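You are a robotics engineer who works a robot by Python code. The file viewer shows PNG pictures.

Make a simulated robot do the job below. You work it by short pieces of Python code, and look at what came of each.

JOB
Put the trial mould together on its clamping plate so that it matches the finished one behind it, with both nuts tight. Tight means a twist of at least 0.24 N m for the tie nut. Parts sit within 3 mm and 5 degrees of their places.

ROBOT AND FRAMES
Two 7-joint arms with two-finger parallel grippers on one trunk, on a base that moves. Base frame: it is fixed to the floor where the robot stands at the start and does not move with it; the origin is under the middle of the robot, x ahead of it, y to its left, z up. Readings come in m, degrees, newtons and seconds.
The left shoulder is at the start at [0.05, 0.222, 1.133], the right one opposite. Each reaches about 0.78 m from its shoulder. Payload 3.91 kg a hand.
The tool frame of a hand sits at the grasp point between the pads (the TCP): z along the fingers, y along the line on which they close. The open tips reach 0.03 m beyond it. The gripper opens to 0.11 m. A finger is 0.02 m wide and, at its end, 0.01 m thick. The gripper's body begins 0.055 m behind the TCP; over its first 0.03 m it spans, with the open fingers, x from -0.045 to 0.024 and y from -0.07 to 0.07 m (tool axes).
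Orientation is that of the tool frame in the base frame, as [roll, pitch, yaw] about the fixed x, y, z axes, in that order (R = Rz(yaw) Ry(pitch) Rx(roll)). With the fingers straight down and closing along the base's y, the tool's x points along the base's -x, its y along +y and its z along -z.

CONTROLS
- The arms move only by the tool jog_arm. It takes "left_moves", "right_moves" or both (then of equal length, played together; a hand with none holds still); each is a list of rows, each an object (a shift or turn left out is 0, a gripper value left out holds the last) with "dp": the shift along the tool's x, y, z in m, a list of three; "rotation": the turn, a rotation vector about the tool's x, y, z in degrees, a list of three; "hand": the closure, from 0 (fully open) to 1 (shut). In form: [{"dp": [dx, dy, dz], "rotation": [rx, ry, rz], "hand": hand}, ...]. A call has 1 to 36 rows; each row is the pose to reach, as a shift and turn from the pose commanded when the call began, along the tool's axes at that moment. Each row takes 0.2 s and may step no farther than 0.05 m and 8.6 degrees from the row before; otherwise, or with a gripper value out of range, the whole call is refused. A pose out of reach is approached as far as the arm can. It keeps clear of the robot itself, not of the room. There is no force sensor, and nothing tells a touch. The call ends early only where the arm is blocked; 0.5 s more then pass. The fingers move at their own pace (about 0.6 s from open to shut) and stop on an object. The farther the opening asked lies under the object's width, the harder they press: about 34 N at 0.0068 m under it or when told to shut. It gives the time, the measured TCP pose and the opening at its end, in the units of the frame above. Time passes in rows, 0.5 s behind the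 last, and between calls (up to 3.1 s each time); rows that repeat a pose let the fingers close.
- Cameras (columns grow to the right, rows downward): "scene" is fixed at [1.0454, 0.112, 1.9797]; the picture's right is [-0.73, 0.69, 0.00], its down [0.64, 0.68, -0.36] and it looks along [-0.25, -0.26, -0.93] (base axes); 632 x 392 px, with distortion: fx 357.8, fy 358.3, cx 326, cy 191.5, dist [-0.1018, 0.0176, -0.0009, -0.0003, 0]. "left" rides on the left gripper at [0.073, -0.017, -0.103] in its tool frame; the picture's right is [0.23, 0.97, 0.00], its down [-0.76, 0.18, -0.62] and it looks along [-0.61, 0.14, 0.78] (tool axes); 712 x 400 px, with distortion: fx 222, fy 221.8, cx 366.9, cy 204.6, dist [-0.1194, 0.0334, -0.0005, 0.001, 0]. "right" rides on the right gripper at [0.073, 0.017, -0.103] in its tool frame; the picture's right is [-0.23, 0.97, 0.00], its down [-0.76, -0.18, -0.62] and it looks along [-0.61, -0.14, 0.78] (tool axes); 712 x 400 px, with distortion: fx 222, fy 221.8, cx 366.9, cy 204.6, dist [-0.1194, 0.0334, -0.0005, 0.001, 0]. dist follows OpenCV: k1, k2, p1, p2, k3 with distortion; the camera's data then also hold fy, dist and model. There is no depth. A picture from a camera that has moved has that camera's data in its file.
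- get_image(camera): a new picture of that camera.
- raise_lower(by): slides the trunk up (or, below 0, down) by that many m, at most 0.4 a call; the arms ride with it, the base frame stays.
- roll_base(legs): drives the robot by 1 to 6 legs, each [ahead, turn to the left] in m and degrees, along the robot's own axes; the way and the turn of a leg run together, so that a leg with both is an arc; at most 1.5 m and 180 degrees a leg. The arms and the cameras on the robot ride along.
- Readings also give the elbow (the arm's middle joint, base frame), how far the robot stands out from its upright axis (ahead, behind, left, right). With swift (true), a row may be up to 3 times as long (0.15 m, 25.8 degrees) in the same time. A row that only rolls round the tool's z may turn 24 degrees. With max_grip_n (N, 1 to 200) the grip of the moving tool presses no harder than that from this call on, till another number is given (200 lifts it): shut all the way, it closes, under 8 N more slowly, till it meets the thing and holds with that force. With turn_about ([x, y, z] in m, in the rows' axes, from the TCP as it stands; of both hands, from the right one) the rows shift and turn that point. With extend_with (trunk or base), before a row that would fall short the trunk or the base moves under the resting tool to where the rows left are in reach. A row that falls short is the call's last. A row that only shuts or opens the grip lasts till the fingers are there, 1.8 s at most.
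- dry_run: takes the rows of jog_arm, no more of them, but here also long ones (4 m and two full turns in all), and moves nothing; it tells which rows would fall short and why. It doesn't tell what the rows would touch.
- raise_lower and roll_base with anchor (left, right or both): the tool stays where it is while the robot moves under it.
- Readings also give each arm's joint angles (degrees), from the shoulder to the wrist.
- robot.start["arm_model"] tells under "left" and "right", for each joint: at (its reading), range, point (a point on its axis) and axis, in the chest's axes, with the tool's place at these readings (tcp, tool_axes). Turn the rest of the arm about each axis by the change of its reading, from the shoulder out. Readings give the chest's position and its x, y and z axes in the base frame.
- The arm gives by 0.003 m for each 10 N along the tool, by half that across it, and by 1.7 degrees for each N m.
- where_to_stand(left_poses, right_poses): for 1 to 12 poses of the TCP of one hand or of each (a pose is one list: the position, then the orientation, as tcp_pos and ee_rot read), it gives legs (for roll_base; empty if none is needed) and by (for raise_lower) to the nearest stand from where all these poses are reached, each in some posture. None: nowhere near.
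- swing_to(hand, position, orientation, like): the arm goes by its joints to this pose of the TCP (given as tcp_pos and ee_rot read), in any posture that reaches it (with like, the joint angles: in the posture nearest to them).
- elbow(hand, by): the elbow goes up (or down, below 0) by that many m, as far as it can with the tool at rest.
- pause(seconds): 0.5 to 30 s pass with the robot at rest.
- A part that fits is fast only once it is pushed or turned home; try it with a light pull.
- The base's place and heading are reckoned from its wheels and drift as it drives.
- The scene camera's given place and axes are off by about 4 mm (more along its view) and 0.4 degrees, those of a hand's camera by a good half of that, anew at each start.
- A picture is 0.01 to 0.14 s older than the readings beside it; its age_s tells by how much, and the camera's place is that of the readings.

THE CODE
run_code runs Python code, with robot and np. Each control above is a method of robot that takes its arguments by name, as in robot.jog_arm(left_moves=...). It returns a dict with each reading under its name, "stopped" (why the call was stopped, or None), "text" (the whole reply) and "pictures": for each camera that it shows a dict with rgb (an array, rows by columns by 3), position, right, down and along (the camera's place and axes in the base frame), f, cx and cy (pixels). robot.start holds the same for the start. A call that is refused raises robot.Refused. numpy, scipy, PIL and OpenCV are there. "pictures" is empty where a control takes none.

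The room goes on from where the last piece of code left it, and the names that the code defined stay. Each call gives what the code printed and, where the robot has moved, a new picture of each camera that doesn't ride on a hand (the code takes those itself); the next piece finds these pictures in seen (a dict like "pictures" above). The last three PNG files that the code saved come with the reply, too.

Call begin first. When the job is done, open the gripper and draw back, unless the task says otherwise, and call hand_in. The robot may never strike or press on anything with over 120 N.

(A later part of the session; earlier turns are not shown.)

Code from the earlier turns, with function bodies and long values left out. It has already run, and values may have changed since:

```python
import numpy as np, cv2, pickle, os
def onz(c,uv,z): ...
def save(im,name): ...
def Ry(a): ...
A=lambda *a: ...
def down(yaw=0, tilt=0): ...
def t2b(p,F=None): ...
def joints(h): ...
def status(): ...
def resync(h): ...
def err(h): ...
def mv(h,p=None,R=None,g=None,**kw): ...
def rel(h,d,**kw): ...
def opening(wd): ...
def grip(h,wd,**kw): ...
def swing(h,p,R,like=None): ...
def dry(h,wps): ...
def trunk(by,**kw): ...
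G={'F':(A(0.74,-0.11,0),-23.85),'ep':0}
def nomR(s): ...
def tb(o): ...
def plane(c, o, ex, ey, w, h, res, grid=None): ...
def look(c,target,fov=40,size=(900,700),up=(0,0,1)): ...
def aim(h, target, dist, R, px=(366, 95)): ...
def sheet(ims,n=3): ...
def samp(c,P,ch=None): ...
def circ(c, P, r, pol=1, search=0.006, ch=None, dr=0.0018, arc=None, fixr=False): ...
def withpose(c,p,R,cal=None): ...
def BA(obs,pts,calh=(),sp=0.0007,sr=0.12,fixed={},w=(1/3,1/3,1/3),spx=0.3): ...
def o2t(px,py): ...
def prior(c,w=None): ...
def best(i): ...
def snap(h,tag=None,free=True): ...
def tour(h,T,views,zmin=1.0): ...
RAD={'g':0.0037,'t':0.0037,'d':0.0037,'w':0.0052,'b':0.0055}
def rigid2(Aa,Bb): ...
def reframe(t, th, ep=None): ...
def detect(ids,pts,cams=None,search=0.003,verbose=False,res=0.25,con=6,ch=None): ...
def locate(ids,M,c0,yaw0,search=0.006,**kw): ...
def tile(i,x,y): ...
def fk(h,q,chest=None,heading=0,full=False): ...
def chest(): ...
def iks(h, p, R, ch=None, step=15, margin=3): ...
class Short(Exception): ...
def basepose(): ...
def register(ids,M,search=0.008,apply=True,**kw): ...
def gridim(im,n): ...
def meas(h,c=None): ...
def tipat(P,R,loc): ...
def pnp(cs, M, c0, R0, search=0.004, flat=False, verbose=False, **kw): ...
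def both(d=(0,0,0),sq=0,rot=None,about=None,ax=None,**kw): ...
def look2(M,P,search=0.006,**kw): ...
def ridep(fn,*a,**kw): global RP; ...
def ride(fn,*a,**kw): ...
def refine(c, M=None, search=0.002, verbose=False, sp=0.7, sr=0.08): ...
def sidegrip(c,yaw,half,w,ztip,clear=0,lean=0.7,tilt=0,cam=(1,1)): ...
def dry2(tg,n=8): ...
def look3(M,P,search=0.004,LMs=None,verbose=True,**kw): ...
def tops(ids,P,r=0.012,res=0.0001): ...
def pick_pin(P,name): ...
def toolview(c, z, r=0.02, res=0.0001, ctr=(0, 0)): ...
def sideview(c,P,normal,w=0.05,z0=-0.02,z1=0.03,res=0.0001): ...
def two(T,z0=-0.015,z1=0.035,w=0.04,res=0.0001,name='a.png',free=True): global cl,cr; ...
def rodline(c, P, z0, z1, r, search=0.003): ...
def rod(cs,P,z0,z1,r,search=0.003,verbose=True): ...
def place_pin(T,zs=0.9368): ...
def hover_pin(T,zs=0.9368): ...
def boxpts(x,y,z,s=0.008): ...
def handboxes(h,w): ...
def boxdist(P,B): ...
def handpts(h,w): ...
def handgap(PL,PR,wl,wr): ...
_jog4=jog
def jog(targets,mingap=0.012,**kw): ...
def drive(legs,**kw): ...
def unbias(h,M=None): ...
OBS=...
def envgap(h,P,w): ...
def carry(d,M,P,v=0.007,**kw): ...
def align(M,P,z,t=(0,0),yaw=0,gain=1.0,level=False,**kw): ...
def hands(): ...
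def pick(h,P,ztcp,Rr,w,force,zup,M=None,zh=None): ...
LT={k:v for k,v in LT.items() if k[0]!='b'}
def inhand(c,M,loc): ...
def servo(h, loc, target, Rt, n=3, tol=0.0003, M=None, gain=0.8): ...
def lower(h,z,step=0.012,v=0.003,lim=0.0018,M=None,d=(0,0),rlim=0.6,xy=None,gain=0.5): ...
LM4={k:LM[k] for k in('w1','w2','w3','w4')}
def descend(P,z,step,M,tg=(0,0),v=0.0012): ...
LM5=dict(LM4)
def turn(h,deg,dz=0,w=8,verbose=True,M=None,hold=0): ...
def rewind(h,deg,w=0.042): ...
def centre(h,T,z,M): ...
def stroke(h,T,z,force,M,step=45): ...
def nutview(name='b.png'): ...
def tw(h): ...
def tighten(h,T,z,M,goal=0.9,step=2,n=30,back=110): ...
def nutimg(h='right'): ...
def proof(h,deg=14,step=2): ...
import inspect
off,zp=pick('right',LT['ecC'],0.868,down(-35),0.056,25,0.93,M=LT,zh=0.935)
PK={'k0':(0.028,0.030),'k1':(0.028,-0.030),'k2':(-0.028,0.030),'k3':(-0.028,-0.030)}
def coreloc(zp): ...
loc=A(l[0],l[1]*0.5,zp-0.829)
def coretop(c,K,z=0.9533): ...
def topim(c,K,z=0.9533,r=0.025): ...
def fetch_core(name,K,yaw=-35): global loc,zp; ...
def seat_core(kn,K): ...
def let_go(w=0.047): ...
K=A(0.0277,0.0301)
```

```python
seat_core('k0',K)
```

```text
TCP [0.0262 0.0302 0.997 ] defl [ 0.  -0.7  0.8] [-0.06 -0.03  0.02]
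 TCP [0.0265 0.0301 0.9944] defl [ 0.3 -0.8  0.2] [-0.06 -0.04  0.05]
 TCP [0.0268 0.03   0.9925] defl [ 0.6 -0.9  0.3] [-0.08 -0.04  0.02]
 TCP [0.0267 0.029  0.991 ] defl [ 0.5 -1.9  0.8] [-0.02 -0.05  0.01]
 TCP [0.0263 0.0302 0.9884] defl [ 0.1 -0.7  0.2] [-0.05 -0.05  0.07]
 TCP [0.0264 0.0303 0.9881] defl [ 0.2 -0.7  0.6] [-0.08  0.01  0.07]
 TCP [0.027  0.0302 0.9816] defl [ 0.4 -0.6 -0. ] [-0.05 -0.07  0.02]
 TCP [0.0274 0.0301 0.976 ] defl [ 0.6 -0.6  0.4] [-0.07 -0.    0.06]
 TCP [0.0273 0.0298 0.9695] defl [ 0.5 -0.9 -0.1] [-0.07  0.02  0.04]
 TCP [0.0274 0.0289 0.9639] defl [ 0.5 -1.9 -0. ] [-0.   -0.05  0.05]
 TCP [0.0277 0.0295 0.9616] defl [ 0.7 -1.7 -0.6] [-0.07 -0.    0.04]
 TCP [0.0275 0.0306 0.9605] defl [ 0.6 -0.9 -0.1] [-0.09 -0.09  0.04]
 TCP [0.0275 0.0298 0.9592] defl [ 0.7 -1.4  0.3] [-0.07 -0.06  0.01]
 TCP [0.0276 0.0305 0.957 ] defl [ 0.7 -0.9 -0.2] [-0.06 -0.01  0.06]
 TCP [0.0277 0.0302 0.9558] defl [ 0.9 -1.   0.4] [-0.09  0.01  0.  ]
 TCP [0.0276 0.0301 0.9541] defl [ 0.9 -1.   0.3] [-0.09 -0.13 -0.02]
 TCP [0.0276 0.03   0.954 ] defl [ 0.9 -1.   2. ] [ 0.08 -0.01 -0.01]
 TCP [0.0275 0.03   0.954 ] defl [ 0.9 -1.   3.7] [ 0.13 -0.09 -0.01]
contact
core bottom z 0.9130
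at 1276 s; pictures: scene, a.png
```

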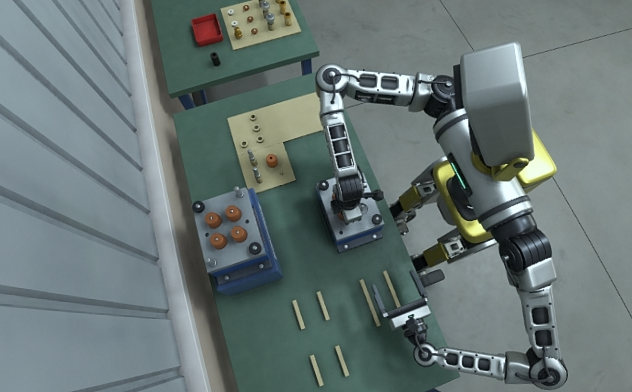

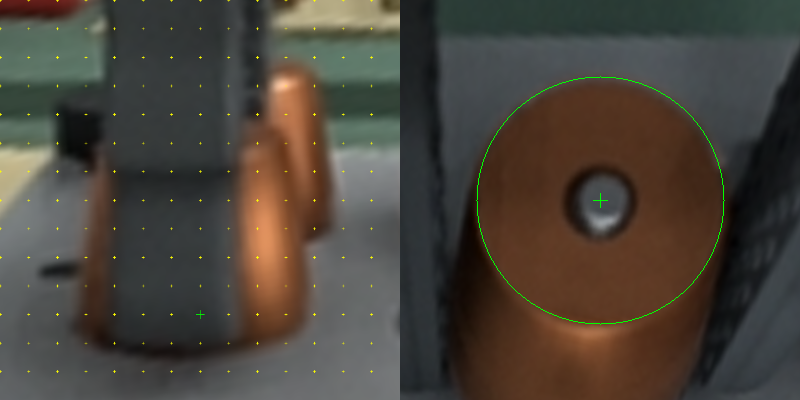

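```python
let_go()
PV=[]
for p,yaw in (((0.17,-0.245,1.0),0),((0.19,-0.26,0.985),-60),((0.19,-0.25,0.985),-130)):
    try:
        mv('right',A(p),down(yaw),opening(0.09),v=0.035,quiet=True)
    except Short as e: print(e);continue
    c=refine(snap('right'),{**LT,**LM5},verbose=True);PV.append(c);print(joints('right'),c['position'])
save(np.hstack([look(c,(0.24,-0.245,0.88),fov=45,size=(600,600)) for c in PV]),'a.png')
```

```text
refine right [-0.54 -0.78 -0.11 -0.02  0.02 -0.01] ['ecD'] px 0.2
[  94.4   54.1  -97.3   79.   -86.8   87.  -155.2] [ 0.0945 -0.2294  1.1023]
refine right [-0.78 -0.3   0.02 -0.01  0.02 -0.  ] ['ecD'] px 0.16
[  91.8   50.8  -96.5   70.3  -87.3   85.7 -100.5] [ 0.1672 -0.1876  1.0876]
refine right [-0.42 -0.37 -0.11 -0.   -0.05  0.07] ['ecD', 'w2', 'c5', 'tF'] px 0.35
[ 91.1  50.3 -95.3  71.5 -88.2  85.9 -28.6] [ 0.2503 -0.2046  1.0876]
at 1286 s; pictures: scene, a.png
```

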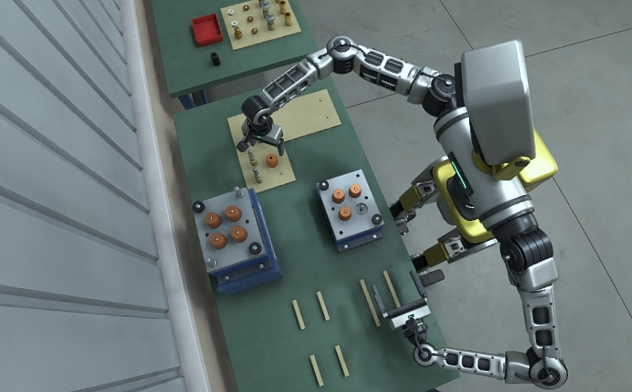

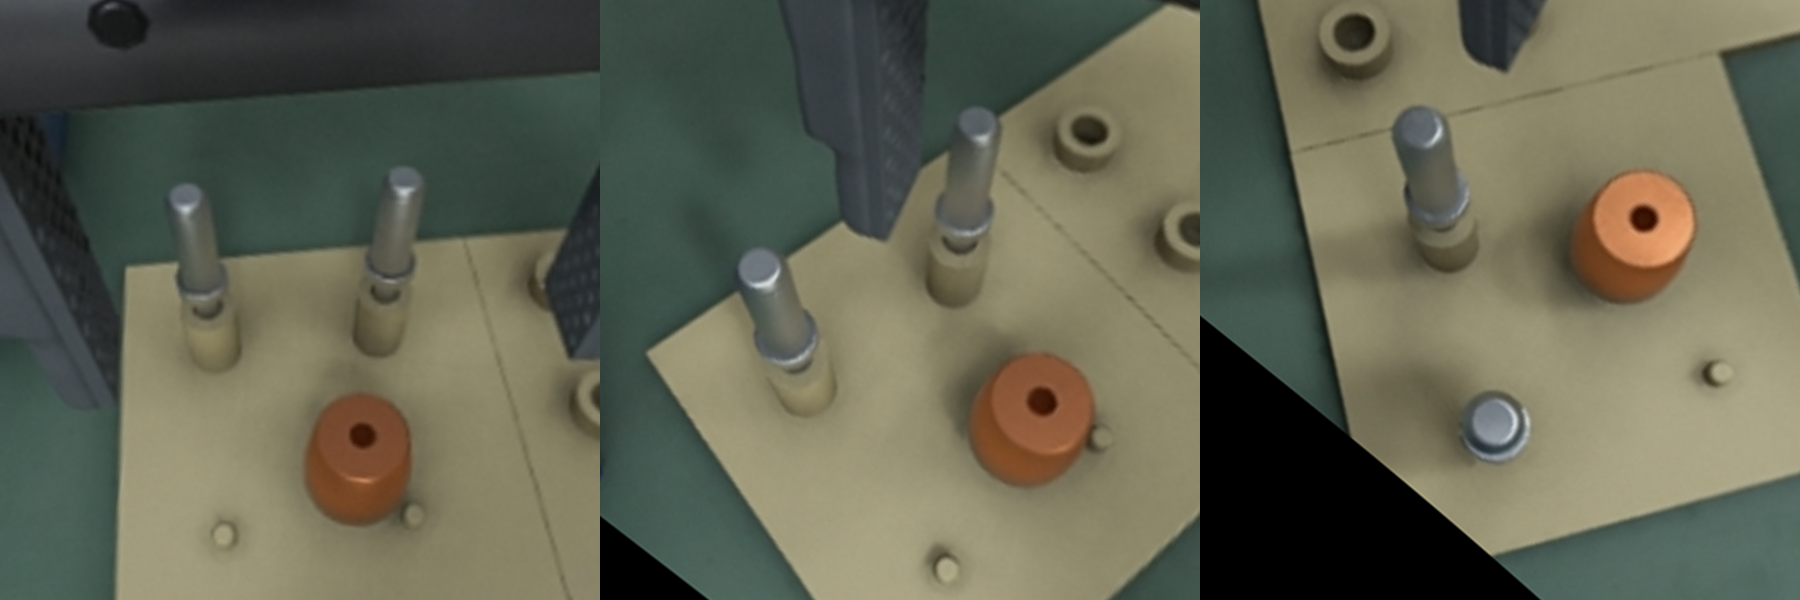

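```python
def lookray(c,target,fov,size,px):
    z=A(target)-c['position'];z/=np.linalg.norm(z);x=np.cross(z,A(0,0,1));x/=np.linalg.norm(x);y=np.cross(z,x)
    f=size[0]/2/np.tan(np.radians(fov/2));d=z+x*(px[0]-size[0]/2)/f+y*(px[1]-size[1]/2)/f
    return c['position'],d/np.linalg.norm(d)
def trirays(rs):
    Aa=sum(np.eye(3)-np.outer(d,d) for o,d in rs);b=sum((np.eye(3)-np.outer(d,d))@o for o,d in rs);X=np.linalg.solve(Aa,b)
    return X,[round(float(np.linalg.norm(np.cross(X-o,d))*1e3),2) for o,d in rs]
tg=(0.24,-0.245,0.88)
for nm,px in {'P2':[(185,195),(160,268),(294,416)],'P1':[(403,177),(378,123),(219,127)],'D':[(363,435),(442,401),(444,218)],'peg1':[(224,534),(346,568),(519,373)],'hold':[None,(491,129),(155,33)]}.items():
    X,r=trirays([lookray(c,tg,45,(600,600),p) for c,p in zip(PV,px) if p]);print(nm,X,r)
    G[nm]=X
ims=[]
for nm in ('P1','P2'):
    for c in PV[:2]:
        n=c['position']-G[nm];n[2]=0;n/=np.linalg.norm(n)
        ims.append(sideview(c,A(G[nm][0],G[nm][1],0.83),n,0.03,-0.01,0.11,0.000125))
save(np.hstack(ims),'a.png');print(RAD)
```

```text
P2 [ 0.25   -0.2101  0.9305] [0.35, 0.46, 0.8]
P1 [ 0.2505 -0.2795  0.9302] [0.23, 0.25, 0.22]
D [ 0.1893 -0.2612  0.87  ] [0.06, 0.09, 0.05]
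peg1 [ 0.1707 -0.2097  0.8361] [0.13, 0.2, 0.12]
hold [ 0.2653 -0.3652  0.842 ] [0.65, 0.65]
{'g': 0.0037, 't': 0.0037, 'd': 0.0037, 'w': 0.0052, 'b': 0.0055, 'h': 0.0055, 'c': 0.0055, 'k': 0.0205, 'e': 0.0046, 'p': 0.0072, 'q': 0.0028, 'l': 0.0047, 'n': 0.0055}
at 1286 s; pictures: a.png
```

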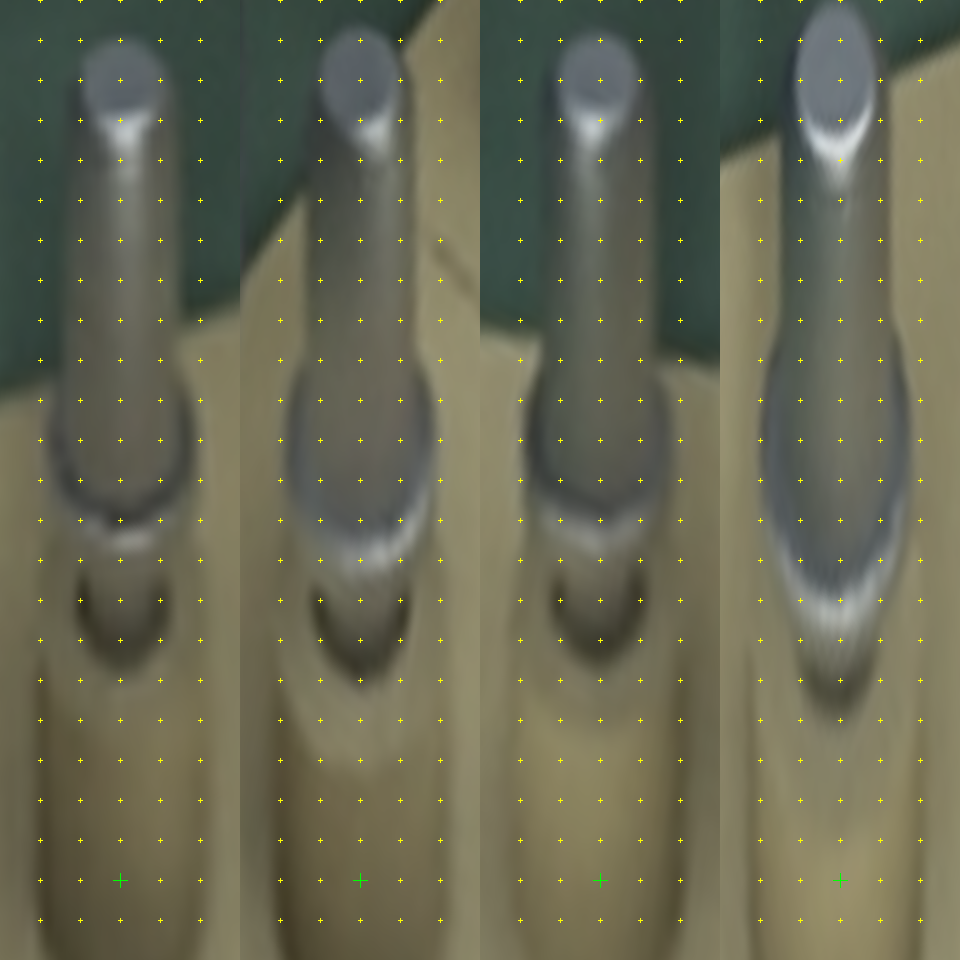

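```python
P=LT['ecD'];Rr=down(-180);MM={**LT,**LM5}
mv('right',A(P[0],P[1],0.985),Rr,opening(0.056),quiet=True)
mv('right',A(P[0],P[1],0.935),Rr,quiet=True)
unbias('right',MM)
off,zp=pick('right',P,0.870,Rr,0.056,25,0.93,M=MM,zh=0.92)
for M_ in (LT,LM4,LM5): M_.pop('ecD',None)
l=coreloc(zp);loc=A(l[0],l[1]*0.5,zp-0.8292)
K=A(-0.0281,0.0308)
mv('right',A(P[0],P[1],1.025),Rr,v=0.03,quiet=True)
mv('right',A(0.08,-0.12,1.025),down(-90),v=0.03,quiet=True)
mv('right',A(K[0],K[1],1.02),down(0),v=0.03,quiet=True)
unbias('right',LM5);coreloc(zp)
mv('right',A(K[0],K[1],1.003),down(0),v=0.01,quiet=True)
c=servo('right',loc,A(*K,0.957),down(0),n=4,tol=0.0005,M=LM5)
cl=snap('left');save(sideview(cl,A(*K,0.953),(0,1,0),0.07,-0.04,0.03,0.0001),'a.png')
refine(snap('right'),LM5,verbose=True)
status()
```

```text
unbias right [ 0.9 -0.7  0.4] [-0.22  0.05  0.19]
offset [ 0.1  0.7 -3.8]
right at [ 0.1889 -0.2622  0.8717] err mm [-0.5 -1.5  1.5] deg [ 0.2 -0.  -0.3] gap 0.0382 elb z 1.15
part in tool [-0.8  0.  -0. ] TCP z 0.8712
right at [ 0.1901 -0.2603  0.9296] err mm [ 0.8  1.  -0.4] deg [ 0.3 -0.  -0.3] gap 0.0382 elb z 1.17
bore in tool [-0.84  0.09  1.75] 4.55
unbias right [ 0.6 -0.5 -0.4] [ 0.12 -0.04 -0.27]
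bore in tool [-0.84  0.08  1.76] 4.64
 servo err mm [0.63 0.25 3.74] deg [ 0.13 -0.03 -0.24]
 servo err mm [0.78 0.19 0.26] deg [0.12 0.05 0.32]
 servo err mm [-0.43 -0.17 -0.23] deg [-0.18  0.15 -0.07]
refine right [-0.01 -0.44 -0.92  0.01  0.02  0.02] ['c1', 'c4', 'c5', 'k2'] px 0.32
left [-0.0315  0.2894  0.9455] z [ 0.001 -0.99  -0.139] y [-1.    -0.001  0.001] gap 0.1098 q [   1.2   68.8  -30.3  109.1  -29.8   59.  -106.2] elb [-0.274  0.599  1.072]
right [-0.0295  0.0313  0.9993] z [-0.002 -0.003 -1.   ] y [ 0.001  1.    -0.003] gap 0.0382 q [ 92.3  31.5 -92.2 125.7 -88.9  88.3 -85.6] elb [-0.029 -0.258  1.198]
base [-0.3422  0.1014] 0.05 chest [-0.3429  0.1029  1.1863] out [0.382, 0.293, 0.566, 0.417] t 1304.6
at 1305 s; pictures: scene, a.png
```

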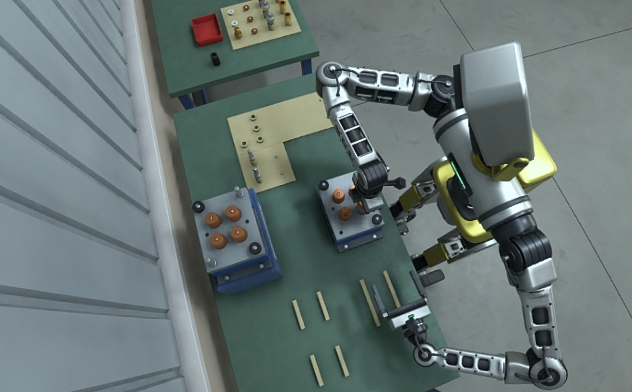

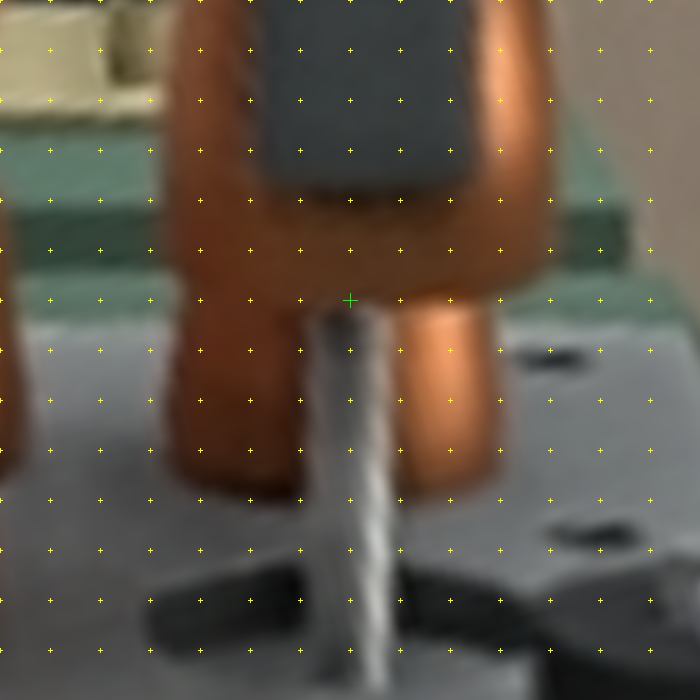

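```python
rel('right',(0.0005,0,0),v=0.002,quiet=True)
seat_core('k2',K)
```

```text
TCP [-0.0287  0.0312  0.9981] defl [-0.   0.6  1.1] [ 0.11  0.15 -0.01]
 TCP [-0.0285  0.0312  0.9954] defl [0.3 0.6 0.4] [0.03 0.16 0.01]
 TCP [-0.0284  0.0312  0.9935] defl [0.4 0.6 0.5] [ 0.01  0.16 -0.  ]
 TCP [-0.0281  0.031   0.9917] defl [0.6 0.4 0.7] [ 0.05  0.16 -0.02]
 TCP [-0.0279  0.031   0.9899] defl [0.8 0.4 0.6] [0.06 0.17 0.01]
 TCP [-0.0288  0.0313  0.9841] defl [0.3 0.9 0.8] [-0.01  0.16  0.02]
 TCP [-0.0294  0.0305  0.979 ] defl [-0.3  0.5  1.7] [ 0.02  0.14 -0.02]
 TCP [-0.0291  0.0302  0.972 ] defl [-0.4  0.2  0.7] [0.07 0.19 0.  ]
 TCP [-0.0288  0.0303  0.966 ] defl [-0.3  0.1  0.7] [ 0.02  0.19 -0.  ]
 TCP [-0.0288  0.0303  0.966 ] defl [-0.3 -0.   1.1] [0.02 0.19 0.  ]
 TCP [-0.028   0.0311  0.9642] defl [0.4 0.7 1. ] [ 0.02  0.18 -0.03]
 TCP [-0.0285  0.0303  0.962 ] defl [0.3 0.1 0.6] [ 0.03  0.13 -0.03]
 TCP [-0.0279  0.03    0.9593] defl [ 1.  -0.2 -0.5] [-0.03  0.15 -0.04]
 TCP [-0.0282  0.0305  0.9587] defl [1.1 0.  0.6] [0.05 0.04 0.06]
 TCP [-0.0283  0.0308  0.9581] defl [1.3 0.3 1.7] [ 0.02 -0.03  0.02]
 TCP [-0.028   0.0308  0.9552] defl [1.8 0.4 0.5] [-0.01 -0.06 -0.16]
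 TCP [-0.0283  0.031   0.9546] defl [1.8 0.7 1.7] [ 0.07 -0.25  0.04]
 TCP [-0.0283  0.031   0.9546] defl [2.  0.9 3.3] [ 0.08 -0.18  0.04]
 TCP [-0.0283  0.0309  0.9546] defl [2.2 1.1 5. ] [ 0.16 -0.27  0.03]
contact
core bottom z 0.9126
at 1319 s; pictures: scene, a.png
```

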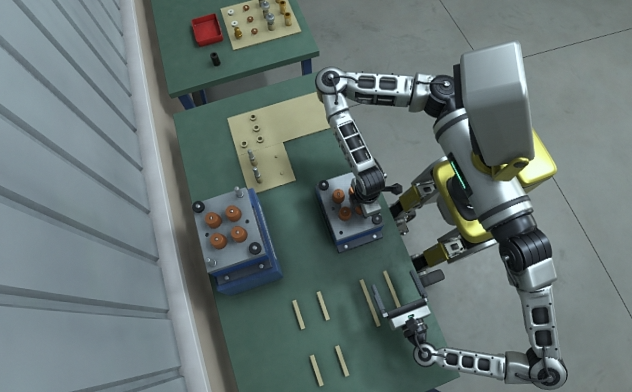

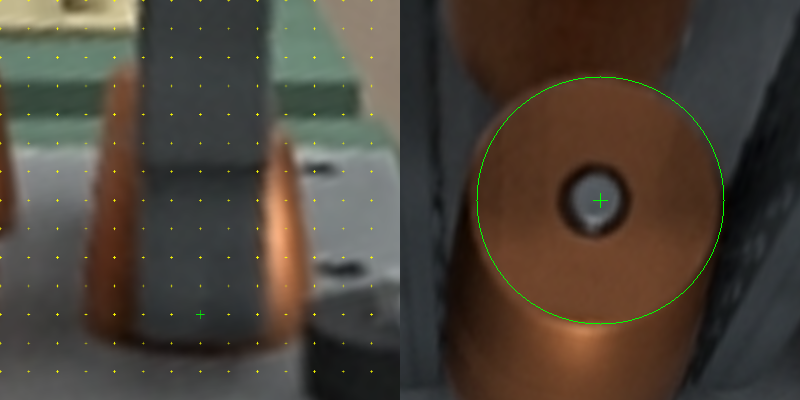

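```python
rel('right',(0.001,0.0005,0.002),v=0.003,quiet=True)
let_go()
mv('right',A(-0.02,0.0,1.04),down(0),opening(0.10),quiet=True)
ca=refine(snap('right'),LM5,verbose=True)
mv('right',A(0.0,-0.02,1.03),down(-90),quiet=True)
cb=refine(snap('right'),LM5,verbose=True)
mv('right',A(0.01,0.0,1.03),down(-170),quiet=True)
cc=refine(snap('right'),LM5,verbose=True)
for n in ('c0','c5','c1','c4'):
    for c in (ca,cb,cc):
        f=circ(c,LM5[n],0.0055,1,0.002,dr=0.0015)
        if f: print(n,((onz(c,[f['uv']],0.9213)[0]-LM5[n])*1e3).round(2),'r',round(f['r']*1e3,2),round(f['res'],2),round(f['con'],1))
for n,(u,v) in PK.items():
    rs=[]
    for c in (ca,cb,cc):
        f=circ(c,A(u,v,0.9533),0.0046,1,0.002,dr=0.0008)
        if f:
            X=onz(c,[f['uv']],0.9533)[0];print(n,((X-A(u,v,0.9533))*1e3).round(2),'r',round(f['r']*1e3,2),round(f['res'],2),round(f['con'],1))
            d=X-c['position'];rs.append((c['position'],d/np.linalg.norm(d)))
    if len(rs)>1: G['top'+n]=trirays(rs)[0];print(n,trirays(rs))
save(np.hstack([look(c,(0,0,0.93),fov=70,size=(600,600)) for c in (ca,cb,cc)]),'a.png')
```

```text
refine right [-0.13 -0.72 -0.15 -0.02  0.01  0.01] ['c1', 'c4', 'c5'] px 0.23
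refine right [-0.19 -0.14 -0.06 -0.    0.    0.01] ['c1', 'c4', 'c5', 'tF'] px 0.45
refine right [-0.26  0.28  0.36  0.02 -0.02  0.01] ['c0', 'c1', 'c4', 'c5', 'tF'] px 0.31
c0 [ 0.25  0.63 -0.08] r 5.8 0.22 6.9
c0 [ 0.03 -0.14 -0.08] r 5.44 0.07 86.8
c5 [0.08 0.05 0.05] r 5.44 0.08 62.7
c5 [-0.34  0.26  0.05] r 5.29 0.07 61.4
c5 [-0.22  0.01  0.05] r 5.16 0.07 52.0
c1 [ 0.24 -0.18 -0.02] r 5.38 0.08 27.2
c1 [-0.06 -0.18 -0.02] r 5.46 0.07 39.8
c1 [-0.1  -0.12 -0.02] r 5.5 0.07 63.6
c4 [-0.16  0.18 -0.01] r 5.54 0.07 53.5
c4 [ 0.03  0.02 -0.01] r 5.47 0.09 86.9
c4 [-0.05  0.15 -0.01] r 5.32 0.08 34.9
k0 [0.39 0.3  0.  ] r 4.83 0.12 18.7
k0 [-0.03  0.23  0.  ] r 4.58 0.04 71.5
k0 [-0.13  0.46  0.  ] r 4.57 0.04 68.1
k0 (array([0.028 , 0.0303, 0.9539]), [0.05, 0.07, 0.07])
k1 [-0.45 -0.03  0.  ] r 4.88 0.12 20.0
k1 [-0.65 -0.11  0.  ] r 4.63 0.08 40.2
k1 [-0.69 -0.08  0.  ] r 4.57 0.04 96.6
k1 (array([ 0.0274, -0.03  ,  0.9535]), [0.05, 0.04, 0.05])
k2 [0.39 1.09 0.  ] r 4.68 0.04 47.9
k2 [0.13 0.92 0.  ] r 4.52 0.04 119.1
k2 [0.03 1.02 0.  ] r 4.66 0.06 60.5
k2 (array([-0.0278,  0.031 ,  0.9537]), [0.07, 0.03, 0.05])
k3 [-0.07  0.97  0.  ] r 4.68 0.04 40.2
k3 [-0.38  1.05  0.  ] r 4.55 0.04 84.2
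k3 [-0.5   1.06  0.  ] r 4.59 0.04 79.8
k3 (array([-0.0283, -0.0289,  0.9537]), [0.08, 0.1, 0.02])
at 1329 s; pictures: scene, a.png
```

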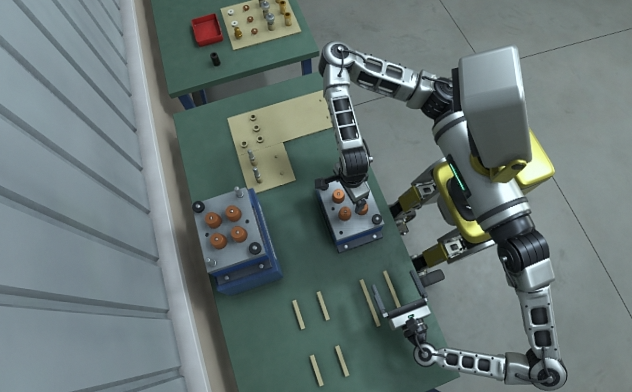

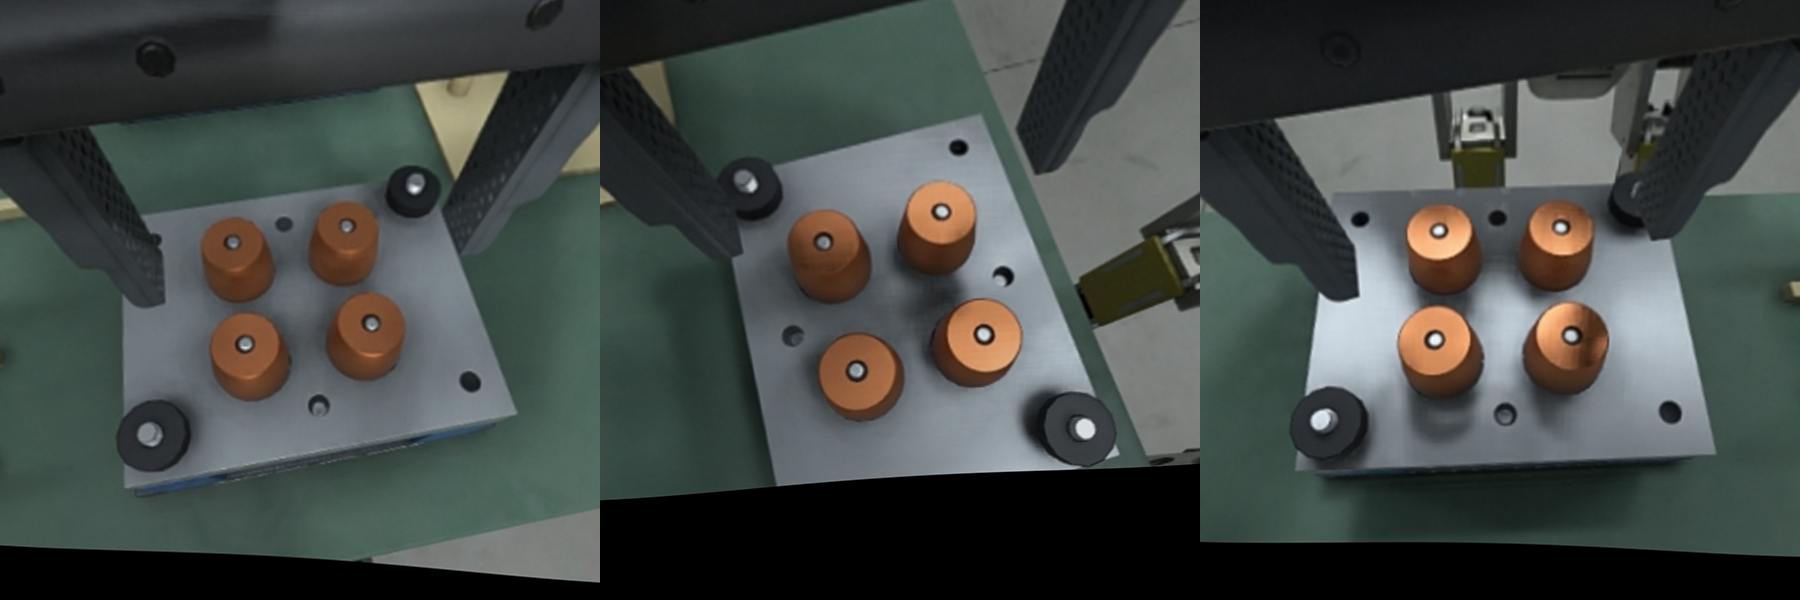

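```python
for i in range(4): LM5['e%d'%i]=G['topk%d'%i]
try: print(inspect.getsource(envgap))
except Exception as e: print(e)
print(OBS)
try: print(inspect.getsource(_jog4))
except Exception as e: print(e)
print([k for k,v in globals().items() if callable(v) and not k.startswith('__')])
```

```text
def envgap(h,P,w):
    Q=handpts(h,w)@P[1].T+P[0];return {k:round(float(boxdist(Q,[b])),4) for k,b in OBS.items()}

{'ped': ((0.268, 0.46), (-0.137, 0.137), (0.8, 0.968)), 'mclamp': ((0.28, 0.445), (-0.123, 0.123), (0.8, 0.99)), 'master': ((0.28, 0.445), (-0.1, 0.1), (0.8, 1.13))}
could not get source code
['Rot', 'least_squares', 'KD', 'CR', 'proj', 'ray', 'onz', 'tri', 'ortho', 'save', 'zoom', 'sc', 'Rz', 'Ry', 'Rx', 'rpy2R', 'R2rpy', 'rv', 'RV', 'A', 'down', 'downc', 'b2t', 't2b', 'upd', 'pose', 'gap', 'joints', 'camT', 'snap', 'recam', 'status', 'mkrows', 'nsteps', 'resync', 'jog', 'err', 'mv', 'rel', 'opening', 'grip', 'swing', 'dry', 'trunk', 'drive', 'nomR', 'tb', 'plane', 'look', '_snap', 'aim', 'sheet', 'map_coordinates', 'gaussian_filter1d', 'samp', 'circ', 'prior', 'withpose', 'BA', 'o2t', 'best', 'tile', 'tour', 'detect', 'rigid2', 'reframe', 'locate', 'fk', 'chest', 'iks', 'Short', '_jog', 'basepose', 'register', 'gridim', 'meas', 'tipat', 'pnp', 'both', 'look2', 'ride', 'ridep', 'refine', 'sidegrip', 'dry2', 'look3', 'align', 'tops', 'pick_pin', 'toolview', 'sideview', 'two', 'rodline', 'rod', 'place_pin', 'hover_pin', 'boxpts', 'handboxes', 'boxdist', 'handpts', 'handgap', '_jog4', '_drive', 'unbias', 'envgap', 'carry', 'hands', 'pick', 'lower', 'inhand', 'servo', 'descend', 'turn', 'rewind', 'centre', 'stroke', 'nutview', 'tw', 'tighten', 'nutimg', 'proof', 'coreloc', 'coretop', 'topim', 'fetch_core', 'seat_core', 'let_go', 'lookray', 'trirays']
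at 1329 s; pictures: none, as the robot has not moved
```

```python
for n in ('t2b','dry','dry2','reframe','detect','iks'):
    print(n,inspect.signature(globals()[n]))
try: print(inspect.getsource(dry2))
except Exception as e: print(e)
for yaw in (0,-40,-90,-180,-230,-270):
    print(yaw,[envgap('right',(A(P[0],P[1],0.918),down(yaw)),0.04) for P in (P1,P2)])
print(t2b(A(0.25,-0.28,0.918),down(-180)))
```

```text
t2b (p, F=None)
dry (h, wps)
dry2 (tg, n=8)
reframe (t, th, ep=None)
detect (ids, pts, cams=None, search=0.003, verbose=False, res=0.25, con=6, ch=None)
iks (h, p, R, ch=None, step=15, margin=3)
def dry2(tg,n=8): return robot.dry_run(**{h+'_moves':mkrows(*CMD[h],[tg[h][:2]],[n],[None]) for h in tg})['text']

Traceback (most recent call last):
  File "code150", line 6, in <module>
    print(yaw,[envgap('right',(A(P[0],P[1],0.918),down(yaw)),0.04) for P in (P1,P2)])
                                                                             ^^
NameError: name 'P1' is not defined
at 1329 s; pictures: none, as the robot has not moved
```

```python
P1,P2=G['P1'],G['P2']
for yaw in (0,-40,-90,-180,-230,-270):
    print(yaw,[envgap('right',(A(P[0],P[1],0.918),down(yaw)),0.04) for P in (P1,P2)])
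for P in (P1,P2):
  for z in (0.918,1.0):
    print(P,z,dry2({'right':(A(P[0],P[1],z),down(-230))})[:600])
```

```text
0 [{'ped': 0.0855, 'mclamp': 0.0997, 'master': 0.1227}, {'ped': 0.0161, 'mclamp': 0.0307, 'master': 0.0534}]
-40 [{'ped': 0.0834, 'mclamp': 0.0981, 'master': 0.1195}, {'ped': 0.014, 'mclamp': 0.0304, 'master': 0.0524}]
-90 [{'ped': 0.0676, 'mclamp': 0.0668, 'master': 0.0845}, {'ped': 0.048, 'mclamp': 0.026, 'master': 0.0151}]
-180 [{'ped': 0.0855, 'mclamp': 0.0997, 'master': 0.1227}, {'ped': 0.0161, 'mclamp': 0.0307, 'master': 0.0534}]
-230 [{'ped': 0.0875, 'mclamp': 0.1015, 'master': 0.1245}, {'ped': 0.0181, 'mclamp': 0.0321, 'master': 0.0551}]
-270 [{'ped': 0.0977, 'mclamp': 0.1118, 'master': 0.1347}, {'ped': 0.0286, 'mclamp': 0.0429, 'master': 0.0656}]
[ 0.2505 -0.2795  0.9302] 0.918 every row is in reach
[ 0.2505 -0.2795  0.9302] 1.0 every row is in reach
[ 0.25   -0.2101  0.9305] 0.918 every row is in reach
[ 0.25   -0.2101  0.9305] 1.0 every row is in reach
at 1329 s; pictures: scene
```

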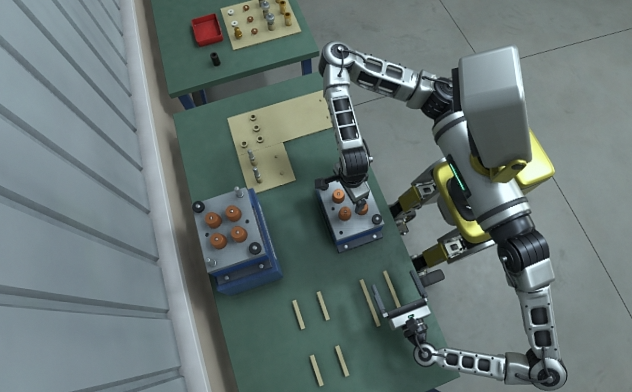

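```python
RP=down(-270)
mv('right',A(0.12,-0.24,1.03),down(-225),opening(0.04),v=0.035,quiet=True)
mv('right',A(0.23,-0.25,1.0),RP,v=0.03,quiet=True)
mv('right',A(P2[0],P2[1],0.975),RP,v=0.02,quiet=True)
status()
c=snap('right');save(c['rgb'],'a.png')
print(c['p'])
for P in (P1,P2):
    print(rodline(c,P,0.895,0.922,0.007))
save(np.hstack([topim(c,P,0.930,0.015) for P in (P1,P2)]),'b.png')
```

```text
left [-0.0317  0.2892  0.9456] z [ 0.001 -0.99  -0.141] y [-1.    -0.001  0.   ] gap 0.1098 q [   1.1   70.   -29.6  110.4  -28.9   58.5 -105.4] elb [-0.274  0.599  1.07 ]
right [ 0.25   -0.2095  0.9768] z [ 0. -0. -1.] y [-1.     0.001 -0.   ] gap 0.0395 q [  93.4   33.  -101.7   48.5  -81.3   84.6  105. ] elb [-0.03  -0.263  1.192]
base [-0.3422  0.1014] 0.05 chest [-0.3421  0.102   1.178 ] out [0.649, 0.293, 0.568, 0.43] t 1334.5
[ 0.2502 -0.2101  0.9762]
(array([ 0.2648, -0.9643,  0.    ]), np.float64(0.0011999999999999268), np.float32(3.2958276), np.float64(0.006699999999999999))
(array([ 0.9761, -0.2173,  0.    ]), np.float64(-0.0004500000000000632), np.float32(5.7354407), np.float64(0.007149999999999997))
at 1334 s; pictures: scene, a.png, b.png
```

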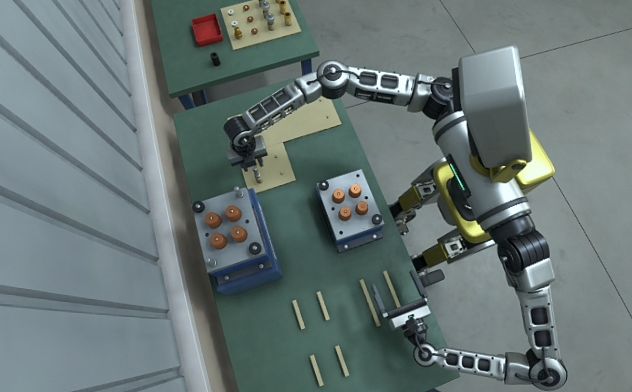

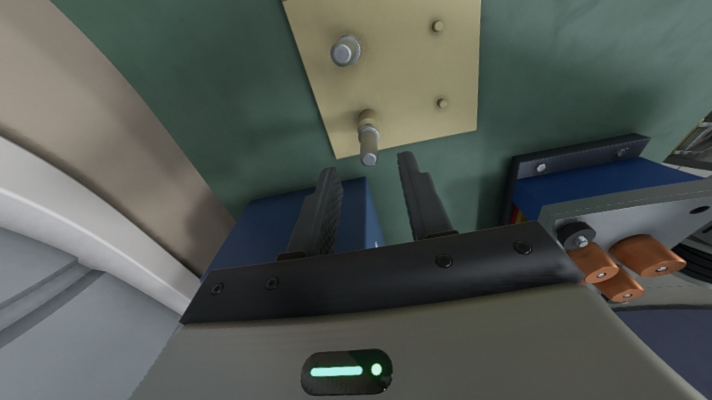

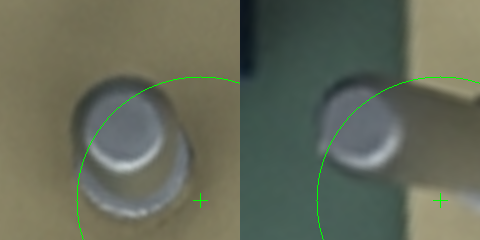

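```python
def pillar_in_tool(c,zt):
    P=c['p']+c['R']@A(0,0,zt)
    f=circ(c,P,0.005,-1,0.003,dr=0.001)
    if not f: print('no top');return None
    Q=onz(c,[f['uv']],P[2])[0];l=c['R'].T@(Q-c['p']);print('top in tool',(l*1e3).round(2),round(f['r']*1e3,2),round(f['res'],2),round(f['con'],1));return l
mv('right',A(P2[0],P2[1],0.923),RP,v=0.012,hold=1,quiet=True)
c=snap('right');print(c['p']);l=pillar_in_tool(c,c['p'][2]-0.9303)
print(rodline(c,P2,0.895,0.922,0.007))
save(toolview(c,c['p'][2]-0.9303,0.025),'a.png')
```

```text
[ 0.2496 -0.2101  0.9239]
top in tool [-0.02 -0.44 -6.36] 5.22 0.08 32.7
(array([ 0.9741, -0.2261,  0.    ]), np.float64(4.999999999993378e-05), np.float32(2.9359498), np.float64(0.007149999999999997))
at 1336 s; pictures: scene, a.png
```

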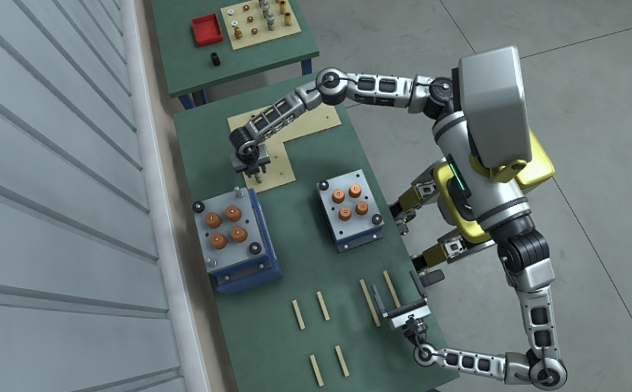

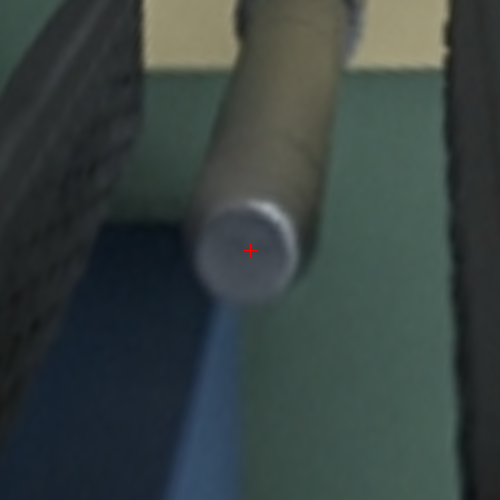

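```python
rel('right',(0.0004,0,-0.004),v=0.002,hold=1,quiet=True)
mv('right',g=1.0,max_grip_n=34)
c=snap('right',free=False);zp=c['p'][2];print(c['p']);l=pillar_in_tool(c,zp-0.9303)
for dz,v in ((0.008,0.003),(0.015,0.005),(0.02,0.006)):
    rel('right',(0,0,dz),v=v,hold=1)
    c=snap('right',free=False);pillar_in_tool(c,zp-0.9303)
rel('right',(0,0,0.03),v=0.01,hold=1)
c=snap('right');save(c['rgb'],'a.png')
```

```text
right at [ 0.2488 -0.2097  0.9199] err mm [-1.6  0.4  0.9] deg [ 0.1 -0.  -0.1] gap 0.0131 elb z 1.16
[ 0.2496 -0.2099  0.9206]
top in tool [ 0.34  1.2  -9.74] 5.07 0.26 17.2
right at [ 0.2505 -0.2101  0.9278] err mm [0.  0.  0.8] deg [-0.  -0.  -0.1] gap 0.0131 elb z 1.17
top in tool [ 1.11  0.54 -9.74] 4.7 0.17 17.1
right at [ 0.2505 -0.2099  0.9436] err mm [0.  0.2 1.6] deg [ 0.1 -0.  -0.1] gap 0.0131 elb z 1.18
top in tool [ 1.13  0.54 -9.74] 4.73 0.16 18.5
right at [ 0.2514 -0.2087  0.9629] err mm [0.9 1.4 0.9] deg [ 0.1 -0.  -0.1] gap 0.0131 elb z 1.18
top in tool [ 0.96  0.48 -9.74] 4.87 0.15 18.8
right at [ 0.2489 -0.2111  0.9923] err mm [-1.5 -1.   0.3] deg [ 0.1 -0.  -0.1] gap 0.0131 elb z 1.20
at 1341 s; pictures: scene, a.png
```

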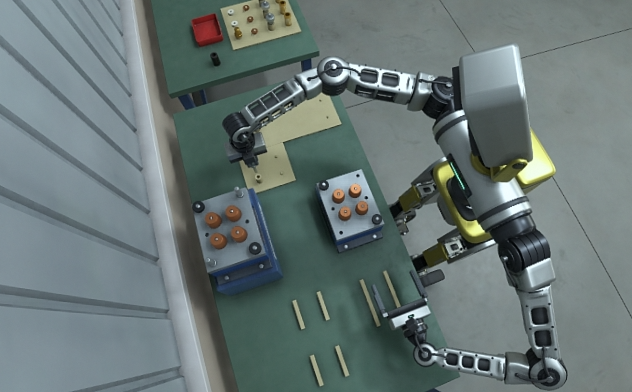

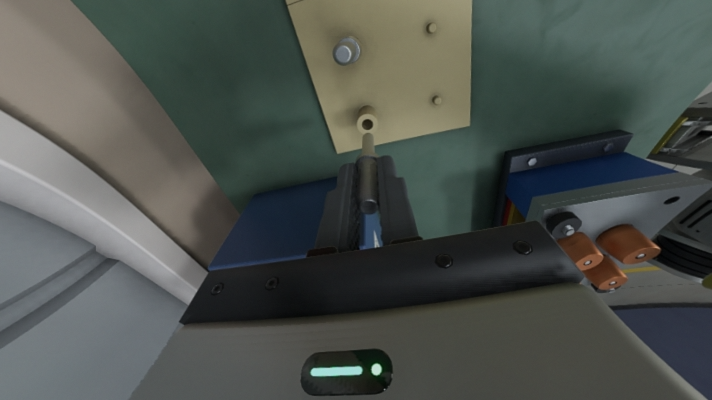

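```python
mv('right',A(0.21,-0.22,1.06),RP,v=0.02,quiet=True)
mv('right',A(0.10,-0.12,1.08),down(-225),v=0.03,quiet=True)
RQ=down(-180);H=A(0.0585,0.0801)
mv('right',A(H[0],H[1],1.08),RQ,v=0.03,quiet=True)
unbias('right',LM5)
mv('right',A(H[0],H[1],1.03),RQ,v=0.012,hold=1,quiet=True)
cr=refine(snap('right'),LM5,verbose=True);cl=snap('left');print(cr['p'])
save(np.hstack([sideview(cl,A(*H,0.9213),(0,1,0),0.04,-0.01,0.11,0.000125),sideview(cr,A(*H,0.9213),(1,0,0),0.04,-0.01,0.11,0.000125)]),'a.png')
save(look(cl,(H[0],H[1],0.96),fov=40),'b.png')
status()
```

```text
unbias right [-0.1  2.2  2. ] [-0.14 -0.03 -0.1 ]
refine right [-0.3  -0.79 -0.05 -0.01 -0.02  0.01] ['c0', 'c1', 'c4', 'c5', 'tF', 'e0', 'e1', 'e2', 'e3'] px 0.22
[0.058  0.0794 1.0302]
left [-0.0316  0.2892  0.9455] z [ 0.001 -0.99  -0.139] y [-1.    -0.001  0.001] gap 0.1098 q [   1.1   69.7  -29.7  110.1  -29.1   58.6 -105.6] elb [-0.273  0.601  1.067]
right [0.0584 0.0798 1.0302] z [-0.002 -0.002 -1.   ] y [-0.004 -1.     0.002] gap 0.0131 q [101.4  19.8 -95.7 100.7 -79.7  86.4  80.5] elb [-0.01  -0.199  1.236]
base [-0.3422  0.1014] 0.05 chest [-0.342   0.1016  1.1806] out [0.501, 0.293, 0.568, 0.358] t 1347.7
at 1348 s; pictures: scene, a.png, b.png
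```

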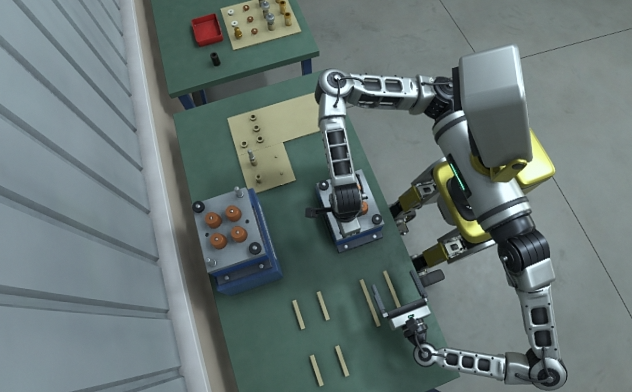

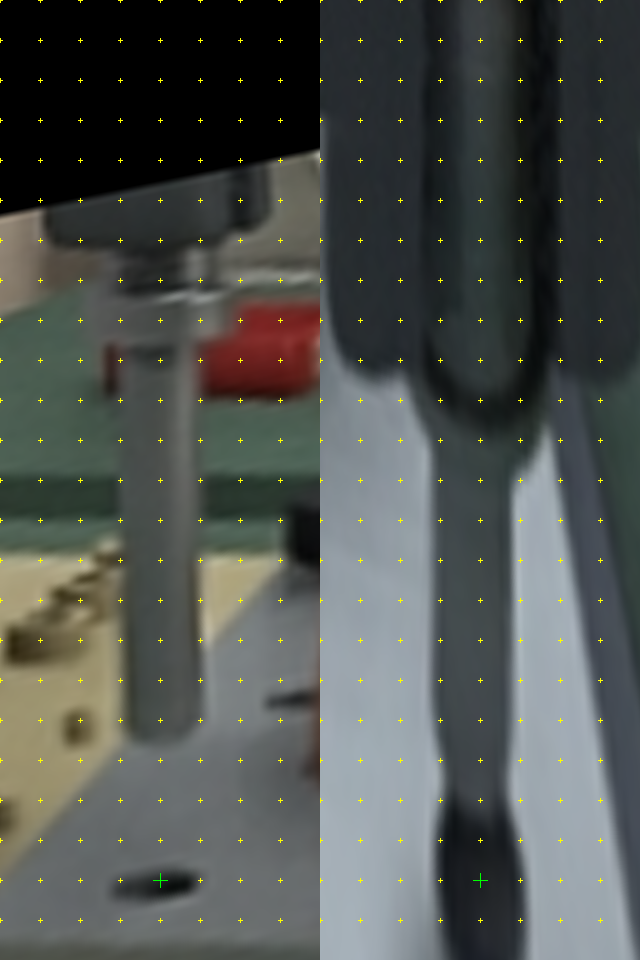

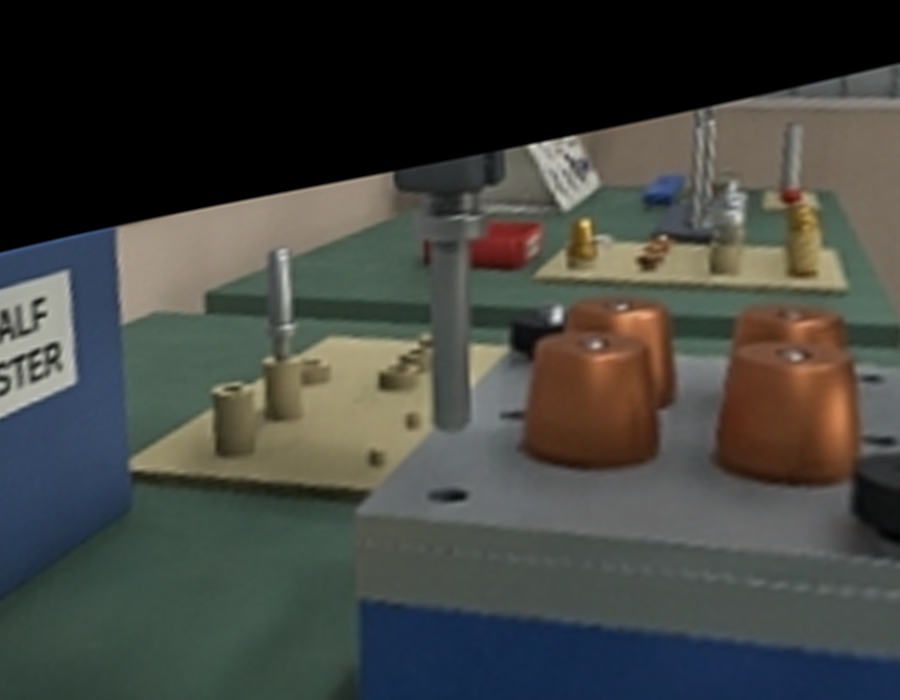

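```python
def holelat(c,H):
    d=(A(*H,0.9213)-c['position'])*A(1,1,0);d/=np.linalg.norm(d);ex=np.cross(d,A(0,0,1))
    a=np.arange(-0.009,0.00901,0.0001);b=np.arange(-0.007,0.00701,0.0002)
    Pp=A(*H,0.9213)+a[None,:,None]*ex+b[:,None,None]*d
    v=samp(c,Pp,A(1,1,1)/3);bg=np.percentile(v,80);w=np.clip(bg-v-0.25*(bg-v.min()),0,None);w=np.minimum(w,0.3*w.max())
    return (w.sum(0)@a)/w.sum()
def spig(H,tipz=0.091,hl=None,show=True):
    cr=refine(snap('right',free=False),LM5);cl=snap('left');zt=cr['p'][2]-tipz
    hl=holelat(cl,H) if hl is None else hl
    out=[]
    for (a0,a1),(b0,b1) in (((0.004,0.018),(0.002,0.014)),((0.03,0.046),(0.016,0.028))):
        L=rodline(cl,A(*H,0),zt+a0,zt+a1,0.005);Rr=rodline(cr,A(*H,0),zt+b0,zt+b1,0.005)
        out.append((L,Rr));print('  left %.2f (r %.2f s %.1f) right %.2f (r %.2f s %.1f)'%((L[1]-hl)*1e3,L[3]*1e3,L[2],Rr[1]*1e3,Rr[3]*1e3,Rr[2]))
    M=A([out[0][0][0][:2],out[0][1][0][:2]])
    sl=A((out[1][0][1]-out[0][0][1])/0.027,(out[1][1][1]-out[0][1][1])/0.014)
    tip=np.linalg.solve(M,A(out[0][0][1]-hl-sl[0]*0.011,out[0][1][1]-sl[1]*0.008));s=np.linalg.solve(M,sl)
    print(' hole in left %.2f'%(hl*1e3),'tip z %.4f'%zt,'tip off',(tip*1e3).round(2),'slope deg',np.degrees(s).round(2),'tool z',np.degrees(-cr['R'][:2,2]).round(2),'tip in tool',((cr['R'].T@(A(*(A(H)+tip),zt)-cr['p']))*1e3).round(2))
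    if show: save(np.hstack([sideview(cl,A(*H,0.9213),(0,1,0),0.04,-0.01,0.08,0.000125),sideview(cr,A(*H,0.9213),(1,0,0),0.04,-0.01,0.08,0.000125)]),'a.png')
    return tip,s,cr,hl
tip,s,cr,hl=spig(H)
l=pillar_in_tool(cr,zp-0.9303)
```

```text
left 0.48 (r 4.70 s 10.3) right -1.10 (r 5.00 s 10.5)
  left -0.07 (r 4.65 s 2.3) right -1.10 (r 4.90 s 11.8)
 hole in left -0.38 tip z 0.9391 tip off [-0.47 -1.02] slope deg [ 1.28 -0.3 ] tool z [0.03 0.13] tip in tool [ 0.1   0.07 91.  ]
top in tool [-3.97 -0.38 -9.74] 5.03 0.37 8.0
at 1348 s; pictures: a.png
```

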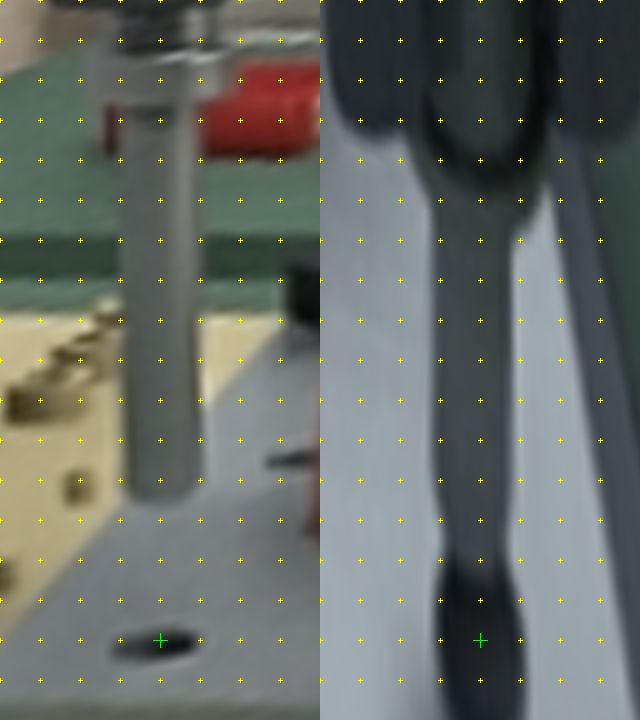

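```python
loc=A(0.0001,0.0001,0.091);Rt=Ry(-0.5)@RQ
c=servo('right',loc,A(*H,0.9245),Rt,n=4,tol=0.0004,M=LM5)
tip,s,cr,_=spig(H,hl=hl)
```

```text
servo err mm [-0.42 -1.04 14.67] deg [-0.12  0.52 -0.25]
 servo err mm [ 0.29 -0.78 -0.84] deg [ 0.2  -0.15  0.31]
 servo err mm [0.33 0.58 0.52] deg [ 0.24 -0.13  0.3 ]
 servo err mm [ 0.32 -0.06  0.16] deg [-0.36  0.07 -0.27]
 servo err mm [-0.3  -0.58 -0.21] deg [ 0.4   0.35 -0.22]
  left -0.12 (r 5.00 s 3.7) right -0.65 (r 5.05 s 10.8)
  left -0.12 (r 4.80 s 4.4) right -0.80 (r 4.90 s 11.6)
 hole in left -0.38 tip z 0.9243 tip off [ 0.29 -0.66] slope deg [ 0.17 -0.68] tool z [-0.15 -0.39] tip in tool [ 0.71  0.16 91.  ]
at 1351 s; pictures: scene, a.png
```

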